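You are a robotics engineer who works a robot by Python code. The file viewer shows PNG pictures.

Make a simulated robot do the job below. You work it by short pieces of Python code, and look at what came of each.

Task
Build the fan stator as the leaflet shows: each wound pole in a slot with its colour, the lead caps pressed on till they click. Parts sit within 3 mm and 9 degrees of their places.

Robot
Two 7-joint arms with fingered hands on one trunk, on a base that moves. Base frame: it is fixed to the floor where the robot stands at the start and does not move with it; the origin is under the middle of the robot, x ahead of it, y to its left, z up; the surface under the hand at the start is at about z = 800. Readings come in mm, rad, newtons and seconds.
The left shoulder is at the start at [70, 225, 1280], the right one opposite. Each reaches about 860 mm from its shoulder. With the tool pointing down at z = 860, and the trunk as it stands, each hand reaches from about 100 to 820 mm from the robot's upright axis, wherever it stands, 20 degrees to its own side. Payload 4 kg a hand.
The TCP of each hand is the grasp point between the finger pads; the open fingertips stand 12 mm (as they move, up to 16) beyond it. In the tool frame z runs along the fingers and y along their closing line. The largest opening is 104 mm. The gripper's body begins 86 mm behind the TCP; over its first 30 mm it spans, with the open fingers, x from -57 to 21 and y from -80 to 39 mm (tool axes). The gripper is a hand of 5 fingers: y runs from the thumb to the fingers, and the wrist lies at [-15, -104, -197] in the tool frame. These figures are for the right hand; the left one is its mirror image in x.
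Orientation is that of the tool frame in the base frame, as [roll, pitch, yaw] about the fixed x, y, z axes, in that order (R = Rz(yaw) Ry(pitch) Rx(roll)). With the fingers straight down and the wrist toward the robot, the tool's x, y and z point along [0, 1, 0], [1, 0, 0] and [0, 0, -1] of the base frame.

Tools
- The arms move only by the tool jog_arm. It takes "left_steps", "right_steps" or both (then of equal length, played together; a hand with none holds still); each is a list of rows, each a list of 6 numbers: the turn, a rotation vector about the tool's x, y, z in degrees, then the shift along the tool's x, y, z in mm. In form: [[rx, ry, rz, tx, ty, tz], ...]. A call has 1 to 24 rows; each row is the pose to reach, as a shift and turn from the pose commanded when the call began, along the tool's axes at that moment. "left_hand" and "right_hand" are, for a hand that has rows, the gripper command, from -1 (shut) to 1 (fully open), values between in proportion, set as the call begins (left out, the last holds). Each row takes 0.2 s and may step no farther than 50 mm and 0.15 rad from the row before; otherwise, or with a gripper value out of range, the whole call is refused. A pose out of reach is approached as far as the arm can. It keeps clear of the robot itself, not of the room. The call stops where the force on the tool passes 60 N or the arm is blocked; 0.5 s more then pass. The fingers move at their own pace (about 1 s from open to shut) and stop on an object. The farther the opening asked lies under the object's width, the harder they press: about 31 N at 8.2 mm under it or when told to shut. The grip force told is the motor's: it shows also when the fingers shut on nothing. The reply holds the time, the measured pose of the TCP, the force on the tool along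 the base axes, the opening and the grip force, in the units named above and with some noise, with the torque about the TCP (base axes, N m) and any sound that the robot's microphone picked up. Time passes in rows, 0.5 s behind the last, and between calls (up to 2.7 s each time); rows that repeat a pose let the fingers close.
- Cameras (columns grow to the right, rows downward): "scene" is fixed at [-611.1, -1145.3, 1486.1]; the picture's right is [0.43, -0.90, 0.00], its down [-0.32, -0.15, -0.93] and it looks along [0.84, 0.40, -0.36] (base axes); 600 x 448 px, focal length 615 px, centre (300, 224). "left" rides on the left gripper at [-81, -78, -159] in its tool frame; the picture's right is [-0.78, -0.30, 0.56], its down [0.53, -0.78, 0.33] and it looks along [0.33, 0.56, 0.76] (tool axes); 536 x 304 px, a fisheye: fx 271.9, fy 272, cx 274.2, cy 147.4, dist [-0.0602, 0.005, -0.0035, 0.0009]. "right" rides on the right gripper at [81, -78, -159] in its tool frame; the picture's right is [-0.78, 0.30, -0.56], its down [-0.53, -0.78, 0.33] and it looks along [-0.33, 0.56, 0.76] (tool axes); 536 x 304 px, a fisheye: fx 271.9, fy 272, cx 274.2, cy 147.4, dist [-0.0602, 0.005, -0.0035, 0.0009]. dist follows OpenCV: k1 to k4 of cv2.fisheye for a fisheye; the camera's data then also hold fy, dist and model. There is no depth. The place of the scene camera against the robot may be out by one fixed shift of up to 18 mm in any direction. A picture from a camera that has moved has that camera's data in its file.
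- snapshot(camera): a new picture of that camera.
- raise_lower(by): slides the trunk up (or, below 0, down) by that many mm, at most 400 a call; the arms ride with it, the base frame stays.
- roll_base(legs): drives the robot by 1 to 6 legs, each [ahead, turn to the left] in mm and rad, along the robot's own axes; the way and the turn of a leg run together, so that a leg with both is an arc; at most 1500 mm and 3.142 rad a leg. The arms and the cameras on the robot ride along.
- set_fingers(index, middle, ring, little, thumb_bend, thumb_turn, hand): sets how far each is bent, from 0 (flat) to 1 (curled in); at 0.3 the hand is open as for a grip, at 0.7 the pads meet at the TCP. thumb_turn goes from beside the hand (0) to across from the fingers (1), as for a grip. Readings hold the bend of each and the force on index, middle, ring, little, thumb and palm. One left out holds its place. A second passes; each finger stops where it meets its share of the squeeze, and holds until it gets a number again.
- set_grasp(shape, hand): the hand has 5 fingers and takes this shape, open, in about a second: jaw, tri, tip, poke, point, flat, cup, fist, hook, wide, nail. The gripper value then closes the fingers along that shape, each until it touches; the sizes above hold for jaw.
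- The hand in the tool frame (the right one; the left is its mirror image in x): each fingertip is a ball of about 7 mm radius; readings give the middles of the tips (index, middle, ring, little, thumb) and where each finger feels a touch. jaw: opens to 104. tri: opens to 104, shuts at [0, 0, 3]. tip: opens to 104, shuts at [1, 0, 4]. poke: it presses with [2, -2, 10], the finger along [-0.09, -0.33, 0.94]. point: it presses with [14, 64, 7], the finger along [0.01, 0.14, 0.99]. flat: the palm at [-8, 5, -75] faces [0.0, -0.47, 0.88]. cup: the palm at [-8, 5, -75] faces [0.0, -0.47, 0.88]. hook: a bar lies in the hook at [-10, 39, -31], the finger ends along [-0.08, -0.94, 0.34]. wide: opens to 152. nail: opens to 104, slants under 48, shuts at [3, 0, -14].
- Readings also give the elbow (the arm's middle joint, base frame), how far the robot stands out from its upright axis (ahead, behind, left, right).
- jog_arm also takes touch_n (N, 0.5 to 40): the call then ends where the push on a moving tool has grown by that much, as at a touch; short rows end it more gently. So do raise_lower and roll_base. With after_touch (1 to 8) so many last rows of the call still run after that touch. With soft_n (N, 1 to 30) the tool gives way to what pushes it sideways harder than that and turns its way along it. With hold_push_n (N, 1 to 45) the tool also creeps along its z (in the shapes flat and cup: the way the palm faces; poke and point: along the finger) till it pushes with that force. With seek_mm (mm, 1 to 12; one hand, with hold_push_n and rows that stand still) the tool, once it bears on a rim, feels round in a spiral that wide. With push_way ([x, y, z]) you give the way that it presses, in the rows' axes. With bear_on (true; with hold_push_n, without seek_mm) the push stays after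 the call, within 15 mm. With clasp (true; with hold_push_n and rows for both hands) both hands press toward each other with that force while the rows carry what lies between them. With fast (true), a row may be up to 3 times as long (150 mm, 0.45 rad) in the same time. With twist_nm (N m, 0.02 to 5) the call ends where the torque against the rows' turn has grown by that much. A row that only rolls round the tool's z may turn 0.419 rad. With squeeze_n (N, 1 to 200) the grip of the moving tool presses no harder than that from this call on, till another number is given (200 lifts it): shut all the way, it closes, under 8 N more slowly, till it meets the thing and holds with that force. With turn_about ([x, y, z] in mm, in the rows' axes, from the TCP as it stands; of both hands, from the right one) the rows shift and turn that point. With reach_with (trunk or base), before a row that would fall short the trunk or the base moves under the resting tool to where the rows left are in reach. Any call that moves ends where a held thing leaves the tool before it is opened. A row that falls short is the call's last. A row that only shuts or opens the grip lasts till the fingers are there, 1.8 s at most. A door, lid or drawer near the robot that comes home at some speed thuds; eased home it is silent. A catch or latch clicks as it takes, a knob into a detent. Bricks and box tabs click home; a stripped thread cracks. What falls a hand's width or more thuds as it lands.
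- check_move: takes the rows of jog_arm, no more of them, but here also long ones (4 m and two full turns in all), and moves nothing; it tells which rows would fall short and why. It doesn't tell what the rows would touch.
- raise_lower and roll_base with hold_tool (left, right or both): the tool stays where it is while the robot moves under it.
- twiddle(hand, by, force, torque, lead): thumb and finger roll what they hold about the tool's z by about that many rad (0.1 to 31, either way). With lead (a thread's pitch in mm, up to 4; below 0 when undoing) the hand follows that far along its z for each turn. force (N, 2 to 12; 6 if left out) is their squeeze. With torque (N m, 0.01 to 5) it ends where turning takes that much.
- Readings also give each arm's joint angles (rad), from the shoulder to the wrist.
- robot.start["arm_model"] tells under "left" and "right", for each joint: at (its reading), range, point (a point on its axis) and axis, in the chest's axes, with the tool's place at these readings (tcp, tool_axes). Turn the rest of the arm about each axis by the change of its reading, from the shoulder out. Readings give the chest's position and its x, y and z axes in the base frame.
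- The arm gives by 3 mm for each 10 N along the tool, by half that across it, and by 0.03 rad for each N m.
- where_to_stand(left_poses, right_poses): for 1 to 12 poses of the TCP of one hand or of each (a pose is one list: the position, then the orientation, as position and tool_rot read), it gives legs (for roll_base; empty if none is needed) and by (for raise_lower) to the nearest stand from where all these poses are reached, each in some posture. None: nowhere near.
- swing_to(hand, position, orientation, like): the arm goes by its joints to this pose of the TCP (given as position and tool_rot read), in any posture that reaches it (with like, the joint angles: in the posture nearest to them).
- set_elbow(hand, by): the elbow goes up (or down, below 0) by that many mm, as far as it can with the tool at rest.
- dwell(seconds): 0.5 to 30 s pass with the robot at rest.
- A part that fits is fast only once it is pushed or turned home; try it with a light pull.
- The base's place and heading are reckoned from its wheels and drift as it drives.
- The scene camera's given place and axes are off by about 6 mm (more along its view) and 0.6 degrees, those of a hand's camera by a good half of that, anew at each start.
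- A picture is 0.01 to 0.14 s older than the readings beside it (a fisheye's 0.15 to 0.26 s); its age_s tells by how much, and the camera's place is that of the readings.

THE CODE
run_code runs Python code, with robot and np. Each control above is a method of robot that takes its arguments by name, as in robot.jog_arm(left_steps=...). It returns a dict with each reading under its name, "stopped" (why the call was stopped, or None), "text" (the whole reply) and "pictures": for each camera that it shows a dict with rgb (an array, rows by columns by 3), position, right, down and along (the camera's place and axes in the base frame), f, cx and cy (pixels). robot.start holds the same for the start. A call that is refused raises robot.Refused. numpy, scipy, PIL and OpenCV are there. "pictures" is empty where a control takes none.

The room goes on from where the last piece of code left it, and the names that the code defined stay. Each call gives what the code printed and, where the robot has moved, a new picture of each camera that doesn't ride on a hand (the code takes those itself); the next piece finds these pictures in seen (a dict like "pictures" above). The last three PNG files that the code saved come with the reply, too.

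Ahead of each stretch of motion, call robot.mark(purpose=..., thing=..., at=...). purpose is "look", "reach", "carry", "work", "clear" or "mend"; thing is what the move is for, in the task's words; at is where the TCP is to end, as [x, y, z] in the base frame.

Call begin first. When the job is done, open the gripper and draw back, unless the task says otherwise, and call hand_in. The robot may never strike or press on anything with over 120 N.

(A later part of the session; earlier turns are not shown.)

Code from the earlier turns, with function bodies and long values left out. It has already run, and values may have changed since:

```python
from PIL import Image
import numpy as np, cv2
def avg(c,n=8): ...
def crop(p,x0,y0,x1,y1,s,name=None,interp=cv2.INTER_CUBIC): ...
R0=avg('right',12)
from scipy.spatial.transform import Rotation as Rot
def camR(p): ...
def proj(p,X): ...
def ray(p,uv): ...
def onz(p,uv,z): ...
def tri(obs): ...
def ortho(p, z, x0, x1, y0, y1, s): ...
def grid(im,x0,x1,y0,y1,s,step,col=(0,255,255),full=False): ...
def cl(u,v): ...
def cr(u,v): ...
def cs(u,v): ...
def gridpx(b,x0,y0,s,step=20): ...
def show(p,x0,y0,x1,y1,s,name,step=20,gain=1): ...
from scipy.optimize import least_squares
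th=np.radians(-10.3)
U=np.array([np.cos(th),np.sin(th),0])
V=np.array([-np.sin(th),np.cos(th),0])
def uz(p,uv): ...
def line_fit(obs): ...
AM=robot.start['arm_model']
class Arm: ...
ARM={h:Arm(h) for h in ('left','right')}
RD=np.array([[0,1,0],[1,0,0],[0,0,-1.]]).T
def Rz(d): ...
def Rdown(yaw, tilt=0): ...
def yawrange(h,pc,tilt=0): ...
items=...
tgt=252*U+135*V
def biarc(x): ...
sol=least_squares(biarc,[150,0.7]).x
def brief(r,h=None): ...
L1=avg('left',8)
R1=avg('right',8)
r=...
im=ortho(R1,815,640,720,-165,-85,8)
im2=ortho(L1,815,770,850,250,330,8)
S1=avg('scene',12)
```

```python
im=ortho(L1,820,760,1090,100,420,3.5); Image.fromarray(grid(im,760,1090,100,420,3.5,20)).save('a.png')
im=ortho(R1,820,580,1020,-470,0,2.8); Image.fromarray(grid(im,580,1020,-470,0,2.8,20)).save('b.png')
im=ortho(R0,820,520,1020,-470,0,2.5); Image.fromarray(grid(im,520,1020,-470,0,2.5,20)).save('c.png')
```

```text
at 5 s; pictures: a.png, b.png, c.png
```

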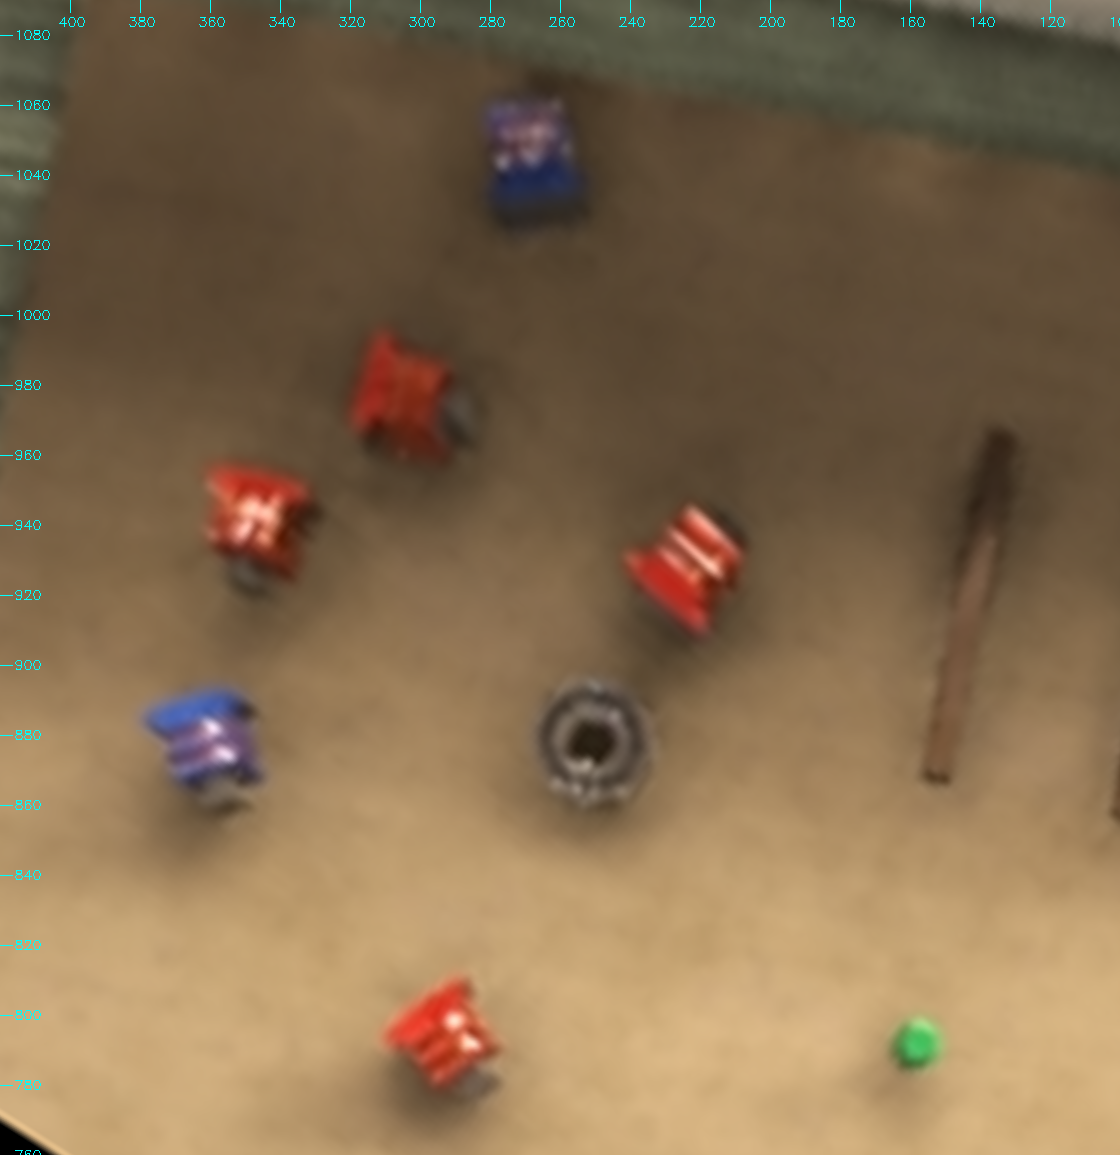

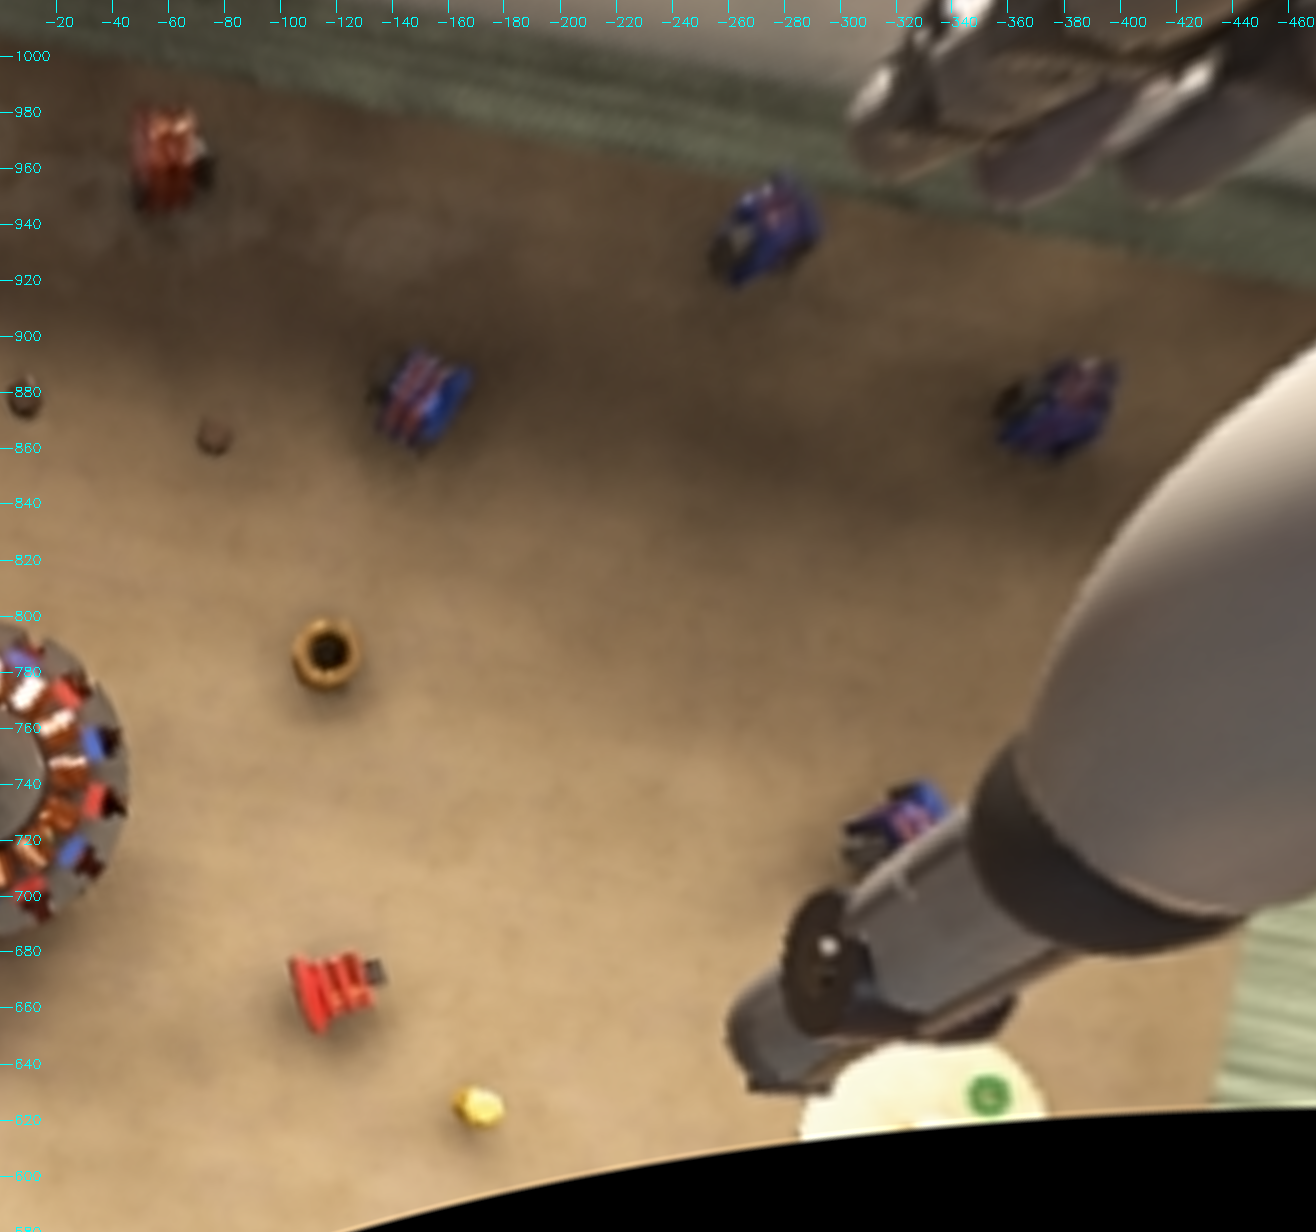

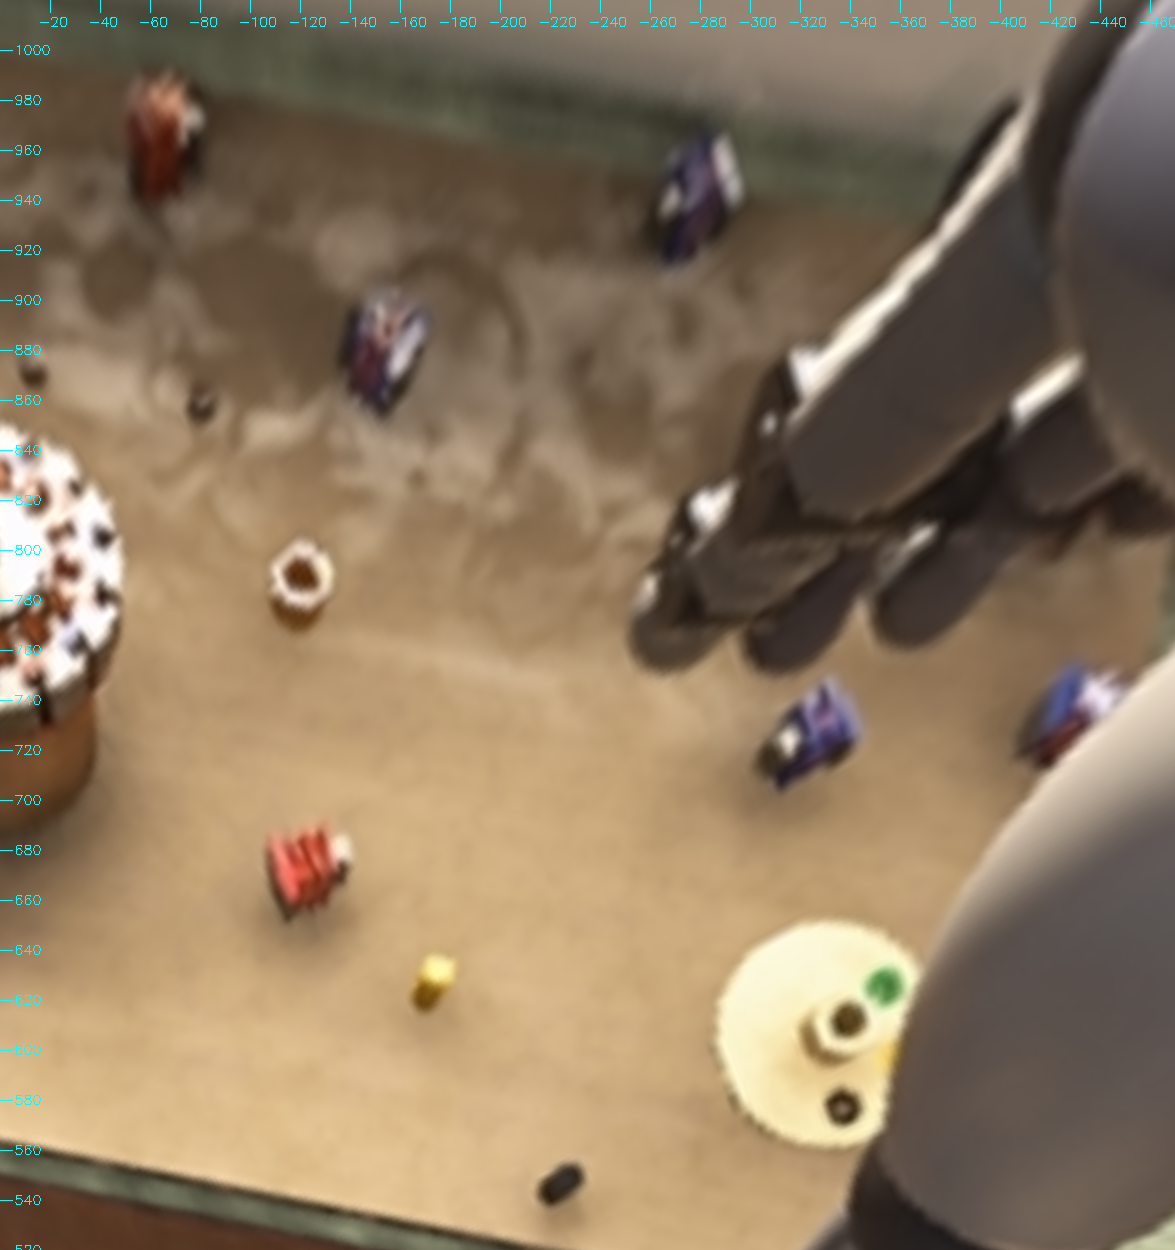

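```python
robot.mark(purpose='reach',thing='red wound poles',at=[720.,-139.,985.])
r=robot.set_grasp(shape='tip',hand='right')
r=robot.set_grasp(shape='tip',hand='left')
r=robot.raise_lower(by=-120)
print(r['text'])
L2=avg('left',8); R2=avg('right',8)
show(L2,0,0,536,304,3,'a.png'); show(R2,0,0,536,304,3,'b.png')
```

```text
time: 8.7
left_position: [849.0, 268.2, 1054.4]
left_tool_rot: [-3.141, 0.0, 1.383]
left_contact_force: [1.2, 0.6, 0.2]
left_ft_torque: [0.02, 0.01, 0.02]
left_width: 103.9
left_grip_force: 0.0
left_shape: tip
left_bend: [0.3, 0.93, 0.95, 0.96, 0.3, 0.97]
left_finger forces: [0.0, 0.0, 0.0, 0.0, 0.1, 0.0]
left_fingertips: [[-0.2, 58.2, 1.7], [9.3, -4.8, -47.2], [24.9, -7.6, -55.4], [35.7, -7.8, -62.1], [-0.8, -59.7, 1.4]]
left_joint angles: [1.049, 0.923, -0.576, 1.983, 0.997, -1.73, 0.681]
left_elbow: [610.4, 516.2, 1069.7]
right_position: [721.1, -138.3, 985.5]
right_tool_rot: [3.141, 0.0, 1.384]
right_contact_force: [0.0, -0.5, 0.0]
right_ft_torque: [-0.01, -0.03, 0.02]
right_width: 104.3
right_grip_force: 0.1
right_shape: tip
right_bend: [0.3, 0.93, 0.95, 0.96, 0.3, 0.97]
right_finger forces: [0.0, 0.0, 0.0, 0.1, 0.1, 0.0]
right_fingertips: [[0.1, 58.5, 2.0], [-8.7, -4.0, -47.2], [-25.0, -7.0, -55.5], [-35.8, -8.4, -61.9], [-0.5, -60.3, 1.9]]
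right_joint angles: [1.183, 0.738, -1.047, 2.211, -2.3, 1.754, -1.944]
right_elbow: [489.9, -395.2, 1072.5]
trunk travel left (down, up): [-655.0, 285.0]
robot x, y, heading: [264.9, 86.7, -0.189]
stands out: [607.0, 270.0, 563.0, 510.0]
chest position: [266.5, 88.4, 1160.7]
chest axes: [[0.9827, -0.1853, 0.0003], [0.1853, 0.9827, 0.0], [-0.0003, 0.0001, 1.0]]
at 9 s; pictures: scene, a.png, b.png
```

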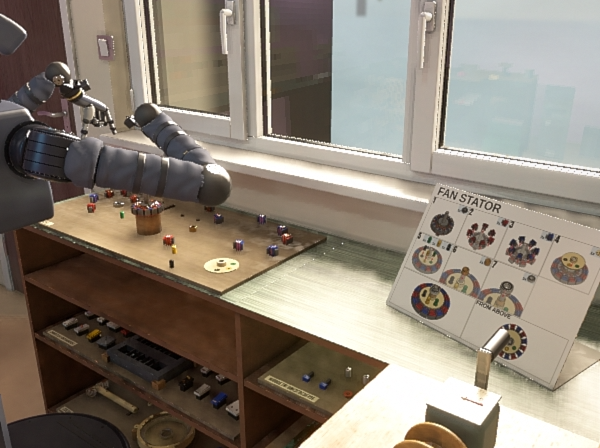

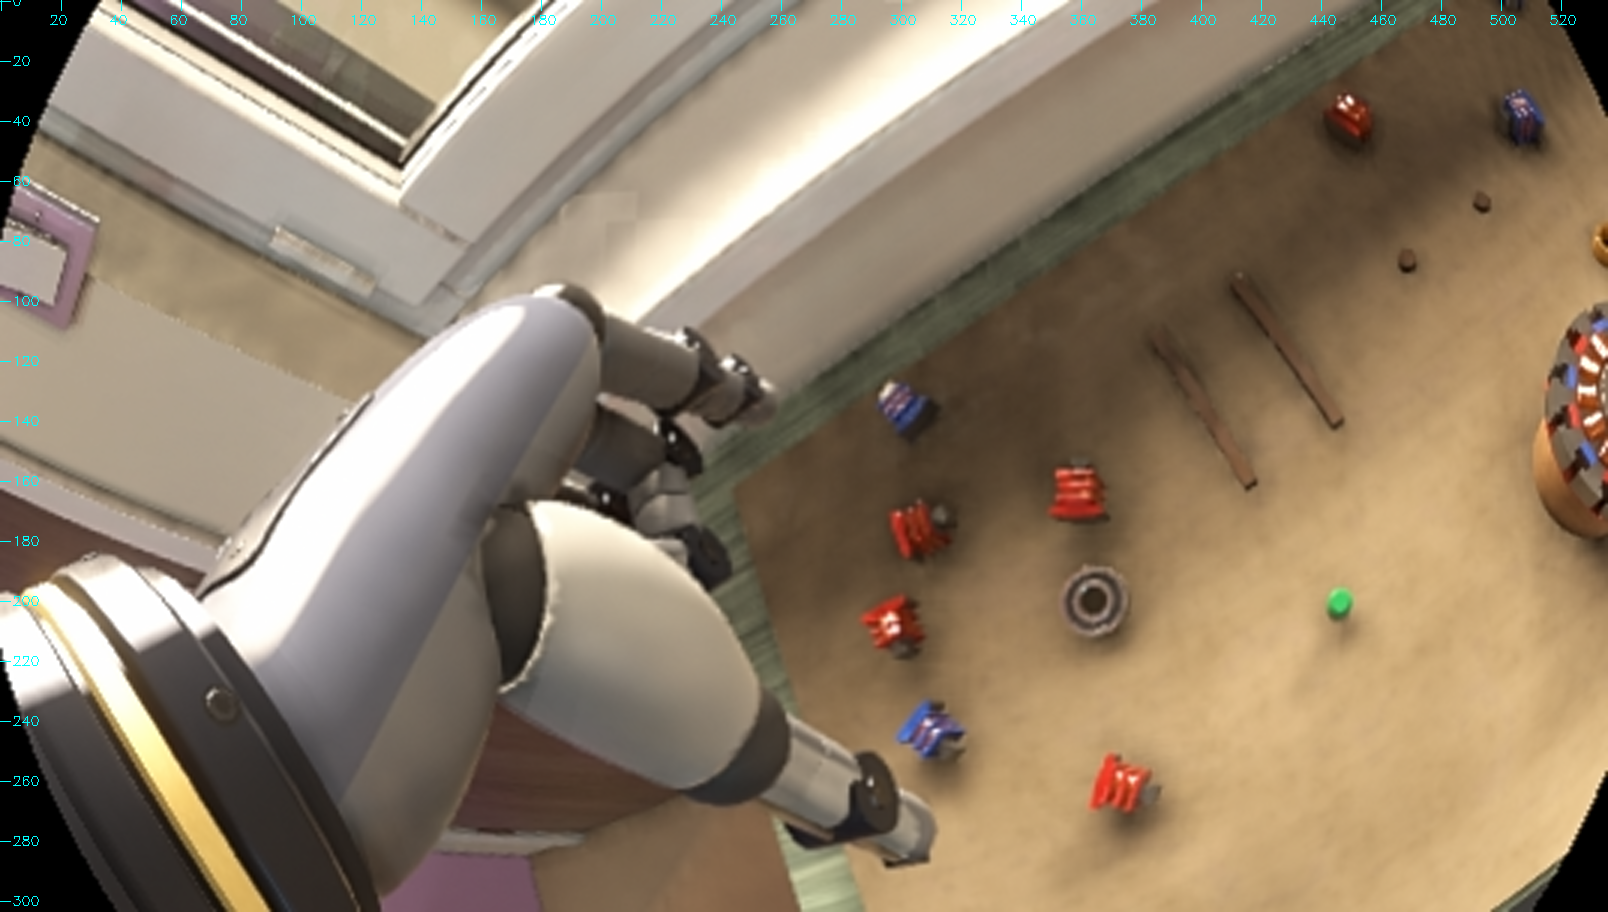

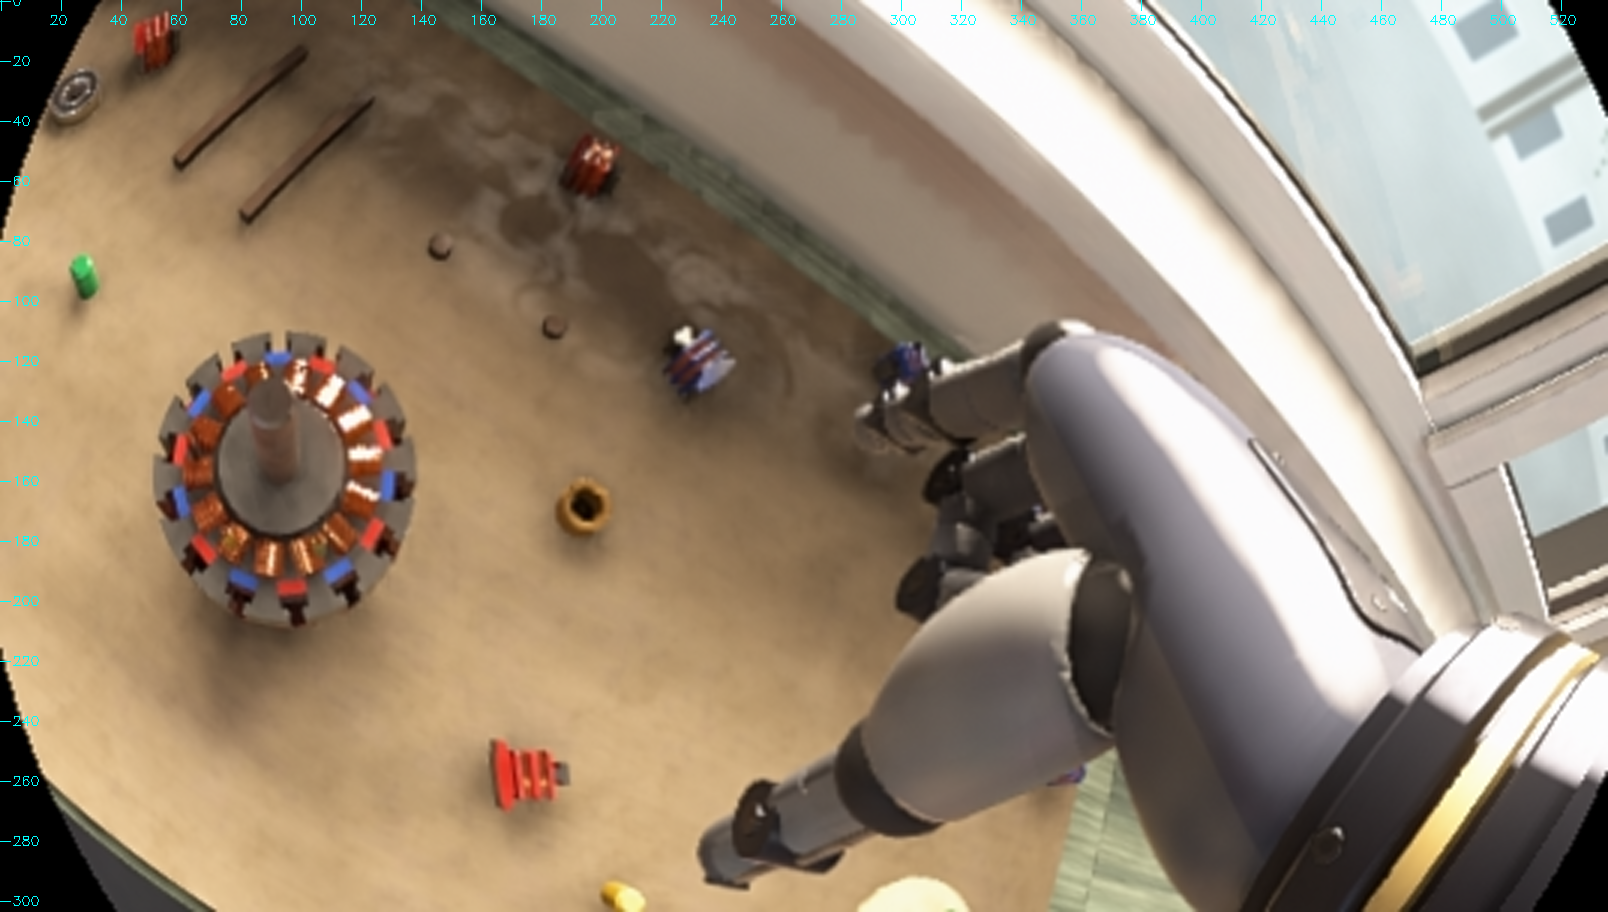

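```python
R2=avg('right',24); L2=avg('left',24)
im=ortho(R2,875,675,790,-55,60,10); Image.fromarray(grid(im,675,790,-55,60,10,10)).save('a.png')
ims=[grid(ortho(R2,825,645,695,-145,-95,12),645,695,-145,-95,12,10),grid(ortho(L2,825,768,818,268,318,12),768,818,268,318,12,10)]
ims2=[grid(ortho(L2,825,900,950,198,248,12),900,950,198,248,12,10),grid(ortho(L2,825,853,903,335,385,12),853,903,335,385,12,10)]
Image.fromarray(np.vstack([np.hstack(ims),np.hstack(ims2)])).save('b.png')
```

```text
at 9 s; pictures: a.png, b.png
```

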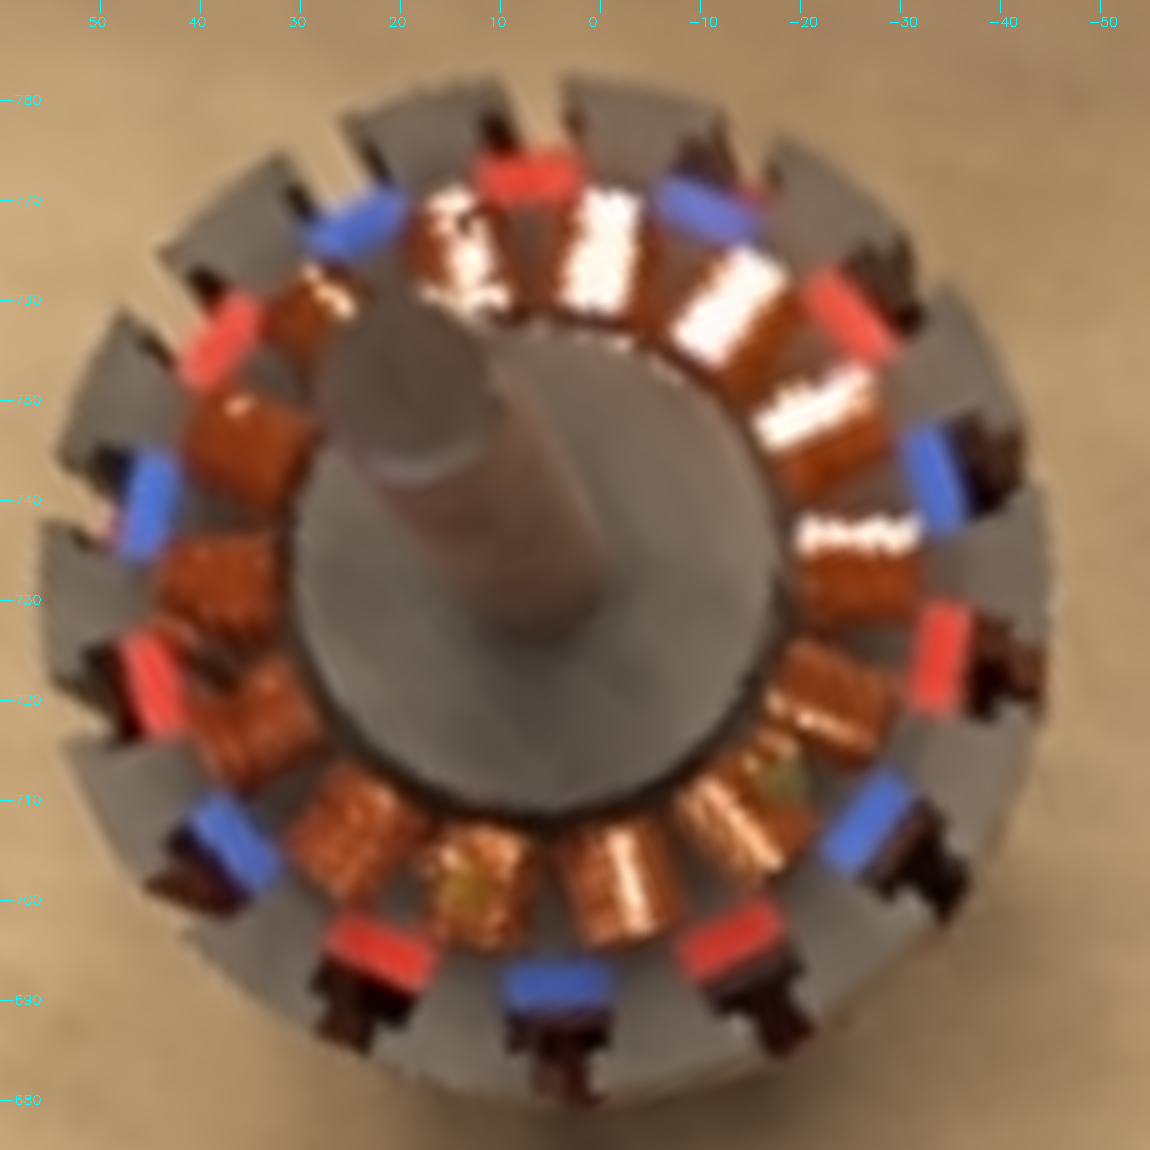

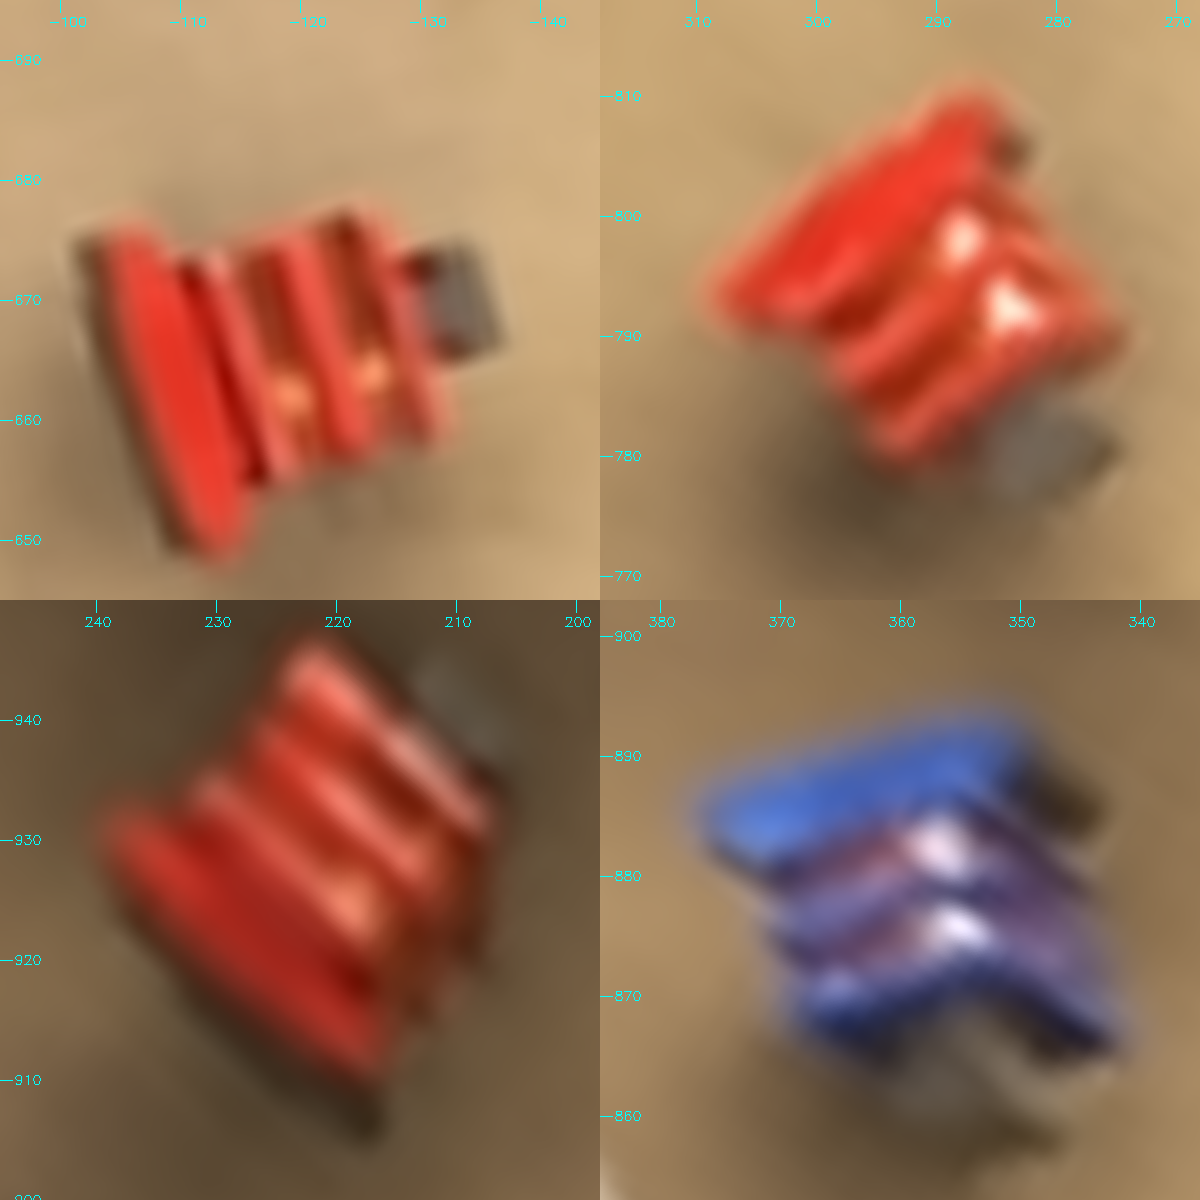

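```python
from scipy.spatial.transform import Slerp
HS=('left','right')
ST={'r':r}; CMD={}; HIST=[]
def rd(r,h): return np.array(r[h+'_position'],float),Rot.from_euler('xyz',r[h+'_tool_rot']).as_matrix()
CH={'R':Rz(np.degrees(-0.1868)),'xy':np.array([266.5,88.6])}
def fkw(r,h):
    p,R=ARM[h].fk(np.array(r[h+'_joint angles'])); c=np.r_[CH['xy'],r['chest position'][2]]
    return c+CH['R']@p, CH['R']@R
for h in HS:
    print(h,rd(r,h)[0],fkw(r,h)[0].round(1))
CMD['left']=(np.array([849.5,269.3,1054.5]),Rdown(np.degrees(1.383-np.pi/2)))
CMD['right']=(np.array([720.7,-138.4,985.5]),Rdown(np.degrees(1.384-np.pi/2)))
def yawof(R): return np.degrees(np.arctan2(R[1,1],R[0,1]))
def gv(w): return float(np.clip(-1+2*w/104,-1,1))
def path(p0,R0,wps,vmax=44,wmax=0.138,rad=25,nmin=2,n=None,rw=None):
    """wps: list of (pos,R); corners are rounded; returns list of world poses, eased"""
    ps=[np.array(p0,float)]+[np.array(w[0],float) for w in wps]; Rs=[R0]+[w[1] for w in wps]
    seg=[max(np.linalg.norm(ps[i+1]-ps[i])/vmax,np.linalg.norm(Rot.from_matrix(Rs[i].T@Rs[i+1]).as_rotvec())/wmax,1e-3) for i in range(len(wps))]
    T=np.r_[0,np.cumsum(seg)]; N=400; t=np.linspace(0,T[-1],N)
    Pp=np.stack([np.interp(t,T,np.array(ps)[:,k]) for k in range(3)],1); sl=Slerp(T,Rot.from_matrix(np.array(Rs)))
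    if len(wps)>1:
        k=int(min(N//6,(rad/vmax)/T[-1]*N))
        if k>0:
            pad=np.vstack([2*Pp[0]-Pp[k:0:-1],Pp,2*Pp[-1]-Pp[-2:-k-2:-1]]); ker=np.ones(2*k+1)/(2*k+1)
            Pp=np.stack([np.convolve(pad[:,j],ker,'valid') for j in range(3)],1)
    if n is None: n=max(nmin,int(np.ceil(T[-1]+1.0)))
    w=np.ones(n)
    if n>=3: w[0]=0.55; w[-1]=0.45
    s=np.cumsum(w)/w.sum()*T[-1]; s[-1]=T[-1]
    return [(np.array([np.interp(x,t,Pp[:,k]) for k in range(3)]),sl(min(x,T[-1])).as_matrix()) for x in s]
def torows(h,poses):
    p0,R0=CMD[h]
    return [[float(v) for v in np.r_[Rot.from_matrix(R0.T@R).as_rotvec(degrees=True),R0.T@(p-p0)]] for p,R in poses]
def jog(poses,grip={},**kw):
    a={}
    for h in poses:
        a[h+'_steps']=torows(h,poses[h])
        if grip.get(h) is not None: a[h+'_hand']=grip[h]
    r=robot.jog_arm(**a,**kw); ST['r']=r
    for h in poses:
        pm,Rm=rd(r,h); p,R=poses[h][-1]
        free=r['stopped'] is None and not any(k in kw for k in('hold_push_n','soft_n','seek_mm')) and np.linalg.norm(pm-p)<4
        CMD[h]=(p.copy(),R.copy()) if free else (pm,Rm)
        HIST.append((h,p.copy(),R.copy(),pm,Rm,fkw(r,h)[0],free,r))
        print(h[0].upper(),'at',pm,'d',(pm-p).round(1),'dfk',(fkw(r,h)[0]-p).round(1),'dR',Rot.from_matrix(Rm@R.T).as_rotvec(degrees=True).round(2),'F',r[h+'_contact_force'],'w',r[h+'_width'],'g',r[h+'_grip_force'])
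    ex={k:v for k,v in r.items() if k not in robot.start}
    print('  t',r['time'],'stop',r['stopped'],'chest z',r['chest position'][2],ex if ex else '')
    return r
def plan(wps,**kw):
    n=max(len(path(*CMD[h],wps[h],**kw)) for h in wps)
    kw=dict(kw); kw['n']=n
    return {h:path(*CMD[h],wps[h],**kw) for h in wps}
def check(poses):
    n=len(next(iter(poses.values()))); idx=np.unique(np.round(np.linspace(0,n-1,min(n,24))).astype(int))
    c=robot.check_move(**{h+'_steps':torows(h,[poses[h][i] for i in idx]) for h in poses}); return c['text']
def go(wps,grip={},**kw):
    ps=plan(wps,**kw); n=len(next(iter(ps.values()))); k=int(np.ceil(n/24)); m=int(np.ceil(n/k))
    for i in range(0,n,m):
        r=jog({h:ps[h][i:i+m] for h in ps},grip if i==0 else {})
        if r['stopped']: break
    return r
w={'left':[(np.array([793,292,880.]),Rdown(-52))],'right':[(np.array([667,-119,880.]),Rdown(18))]}
print(check(plan(w)))
```

```text
left [ 849.   268.2 1054.4] [ 849.4  269.5 1055.5]
right [ 721.1 -138.3  985.5] [ 721.  -137.9  986.6]
every row is in reach
left fingertips at the last pose, as now bent (base frame): [[829.0, 246.0, 878.0], [798.0, 300.0, 927.0], [808.0, 313.0, 935.0], [816.0, 320.0, 942.0], [756.0, 339.0, 878.0]]
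right fingertips at the last pose, as now bent (base frame): [[723.0, -102.0, 878.0], [667.0, -130.0, 927.0], [669.0, -146.0, 935.0], [671.0, -157.0, 942.0], [611.0, -139.0, 878.0]]
at 9 s; pictures: scene
```

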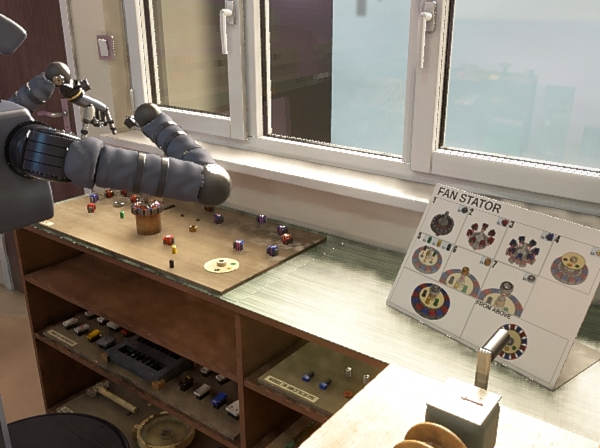

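```python
robot.mark(purpose='reach',thing='red wound pole',at=[793.,292.,880.])
r=go(w,grip={'left':gv(46),'right':gv(46)})
print(r['left_fingertips'],r['right_fingertips'],r['left_elbow'],r['right_elbow'])
VIEWS={}
def look(h,name=None,n=12):
    q=avg(h,n); r=ST['r']; q['h']=h; q['r']=r; q['tool']=rd(r,h); q['cmd']=(CMD[h][0].copy(),CMD[h][1].copy()); q['fk']=fkw(r,h)
    if name: VIEWS[name]=q
    return q
L3=look('left','L3',24); R3=look('right','R3',24)
show(L3,0,0,536,304,3,'a.png'); show(R3,0,0,536,304,3,'b.png')
for q in (L3,R3):
    p,R=q['tool']; print(R.T@(q['position']-p),(R.T@camR(q).T).T.round(4))
```

```text
L at [793.7 294.4 880. ] d [0.7 2.4 0. ] dfk [ 0.1  2.1 -0.4] dR [ 0.14 -0.03  0.1 ] F [-0.5, -0.2, 0.7] w 44.0 g 0.1
R at [ 668.8 -120.5  878.6] d [ 1.8 -1.5 -1.4] dfk [ 0.5 -1.  -2.6] dR [ 0.01 -0.21 -0.05] F [-0.9, 0.3, -0.4] w 44.2 g 0.0
  t 10.6 stop None chest z 1159.7 {"left joints allow a turn about the tool's z of": [2.967, -1.571], "right joints allow a turn about the tool's z of": [0.873, -0.524]}
[[-0.7, 30.0, 4.1], [9.3, -4.8, -47.2], [25.1, -7.6, -55.4], [35.7, -7.8, -62.1], [-0.4, -31.8, 2.7]] [[0.0, 30.0, 3.4], [-8.7, -4.0, -47.2], [-25.0, -7.0, -55.5], [-36.0, -7.7, -60.9], [0.3, -31.4, 2.9]] [502.5, 586.1, 1055.5] [411.4, -432.3, 1043.1]
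[ -80.78948097  -78.97419049 -158.43631844] [[-0.7774 -0.2935  0.5563]
 [ 0.5327 -0.7776  0.3341]
 [ 0.3345  0.5561  0.7609]]
[  82.26621723  -79.32021241 -158.96834089] [[-0.7751  0.297  -0.5577]
 [-0.5358 -0.7766  0.3312]
 [-0.3347  0.5556  0.7611]]
at 11 s; pictures: scene, a.png, b.png
```

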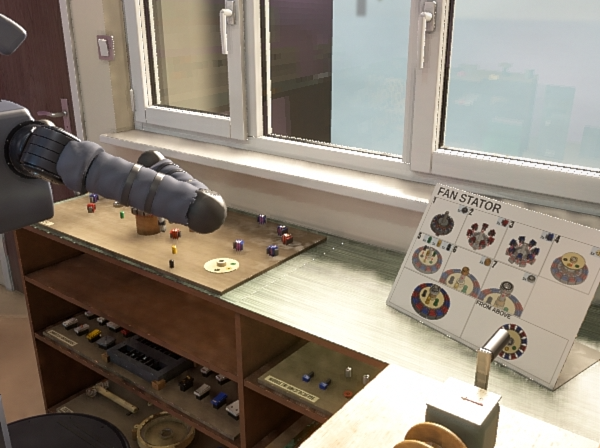

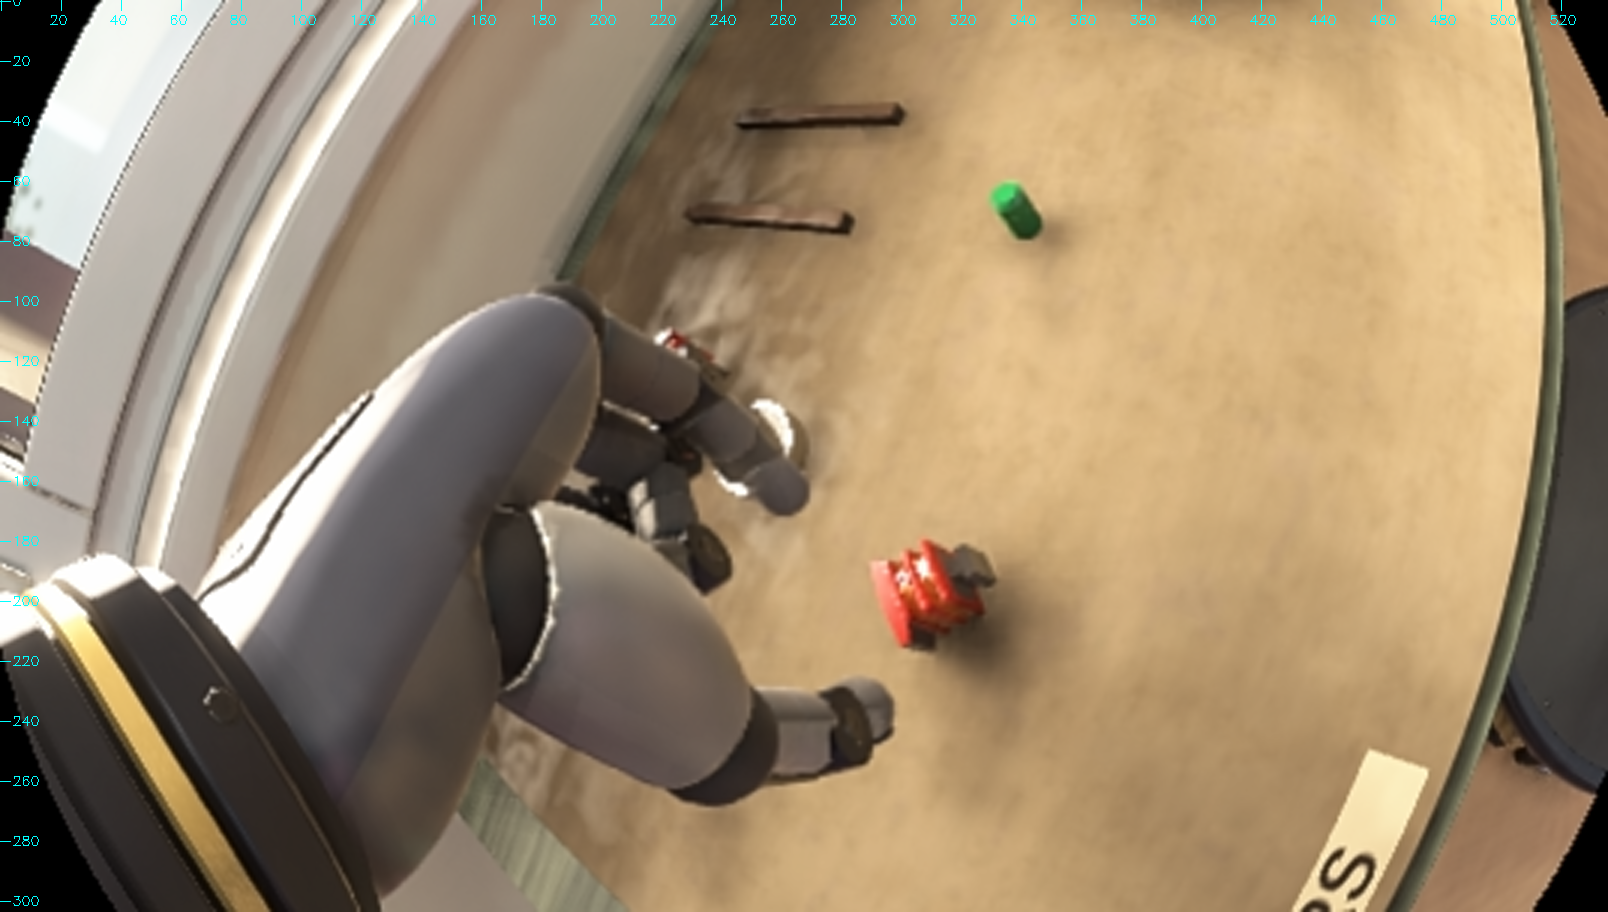

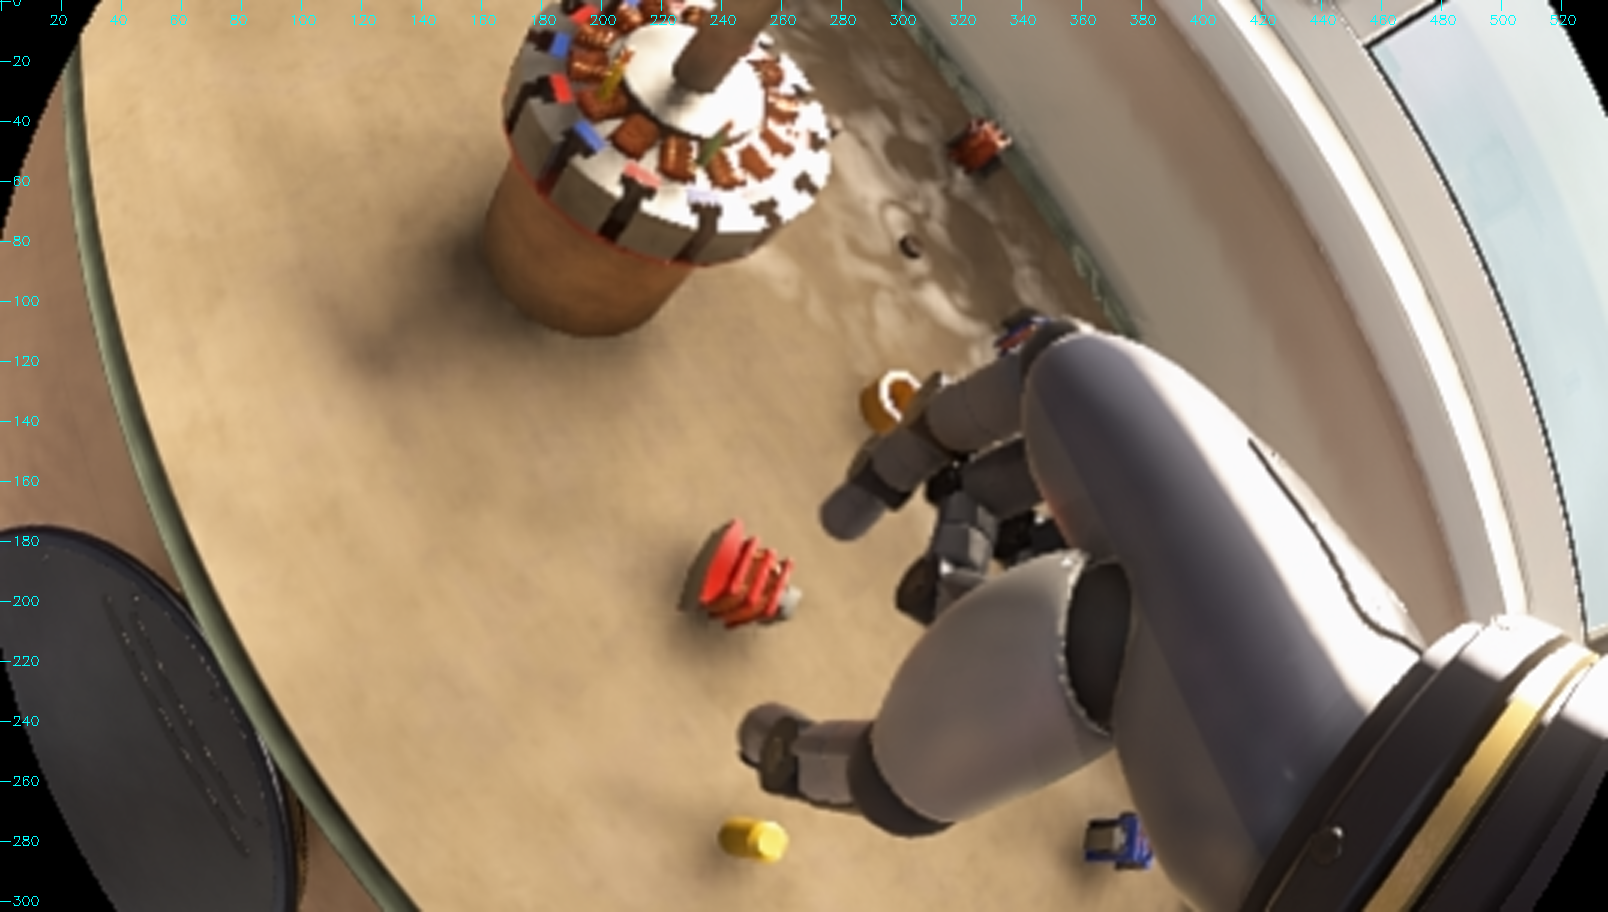

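```python
a=gridpx(crop(L3,283,170,338,225,12),283,170,12,10); b=gridpx(crop(R3,218,163,273,218,12),218,163,12,10)
Image.fromarray(np.hstack([a,b])).save('a.png')
show(R3,150,0,290,120,10,'b.png',10)
for q in (L3,R3):
    p,R=q['fk']; print(R.T@(q['position']-p),(R.T@camR(q).T).T.round(4))
print(ST['r']['text'])
```

```text
[ -80.45850071  -78.59793745 -158.7849678 ] [[-0.7761 -0.295   0.5573]
 [ 0.5337 -0.778   0.3315]
 [ 0.3358  0.5547  0.7613]]
[  81.76301664  -78.20683536 -159.96742886] [[-0.7746  0.2957 -0.5591]
 [-0.5354 -0.777   0.3309]
 [-0.3366  0.5557  0.7602]]
time: 10.6
left_position: [793.7, 294.4, 880.0]
left_tool_rot: [-3.14, -0.002, 0.665]
left_contact_force: [-0.5, -0.2, 0.7]
left_ft_torque: [-0.01, 0.02, -0.01]
left_width: 44.0
left_grip_force: 0.1
left_shape: tip
left_bend: [0.52, 0.93, 0.95, 0.96, 0.53, 1.0]
left_finger forces: [0.1, 0.0, 0.0, 0.0, 0.0, 0.0]
left_fingertips: [[-0.7, 30.0, 4.1], [9.3, -4.8, -47.2], [25.1, -7.6, -55.4], [35.7, -7.8, -62.1], [-0.4, -31.8, 2.7]]
left_joint angles: [0.44, 1.206, -0.504, 1.986, 1.361, -1.031, -0.176]
left_elbow: [502.5, 586.1, 1055.5]
right_position: [668.8, -120.5, 878.6]
right_tool_rot: [3.138, 0.001, 1.884]
right_contact_force: [-0.9, 0.3, -0.4]
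right_ft_torque: [-0.02, 0.02, 0.01]
right_width: 44.2
right_grip_force: 0.0
right_shape: tip
right_bend: [0.52, 0.93, 0.95, 0.96, 0.53, 1.0]
right_finger forces: [0.0, 0.0, 0.0, 0.1, 0.0, 0.0]
right_fingertips: [[0.0, 30.0, 3.4], [-8.7, -4.0, -47.2], [-25.0, -7.0, -55.5], [-36.0, -7.7, -60.9], [0.3, -31.4, 2.9]]
right_joint angles: [0.923, 0.953, -1.178, 2.321, -2.4, 1.237, -2.323]
right_elbow: [411.4, -432.3, 1043.1]
left joints allow a turn about the tool's z of: [2.967, -1.571]
right joints allow a turn about the tool's z of: [0.873, -0.524]
trunk travel left (down, up): [-655.0, 285.0]
robot x, y, heading: [264.9, 86.7, -0.189]
stands out: [538.0, 270.0, 607.0, 555.0]
chest position: [266.9, 90.3, 1159.7]
chest axes: [[0.9827, -0.1853, -0.0003], [0.1853, 0.9827, -0.0001], [0.0003, 0.0, 1.0]]
at 11 s; pictures: a.png, b.png
```

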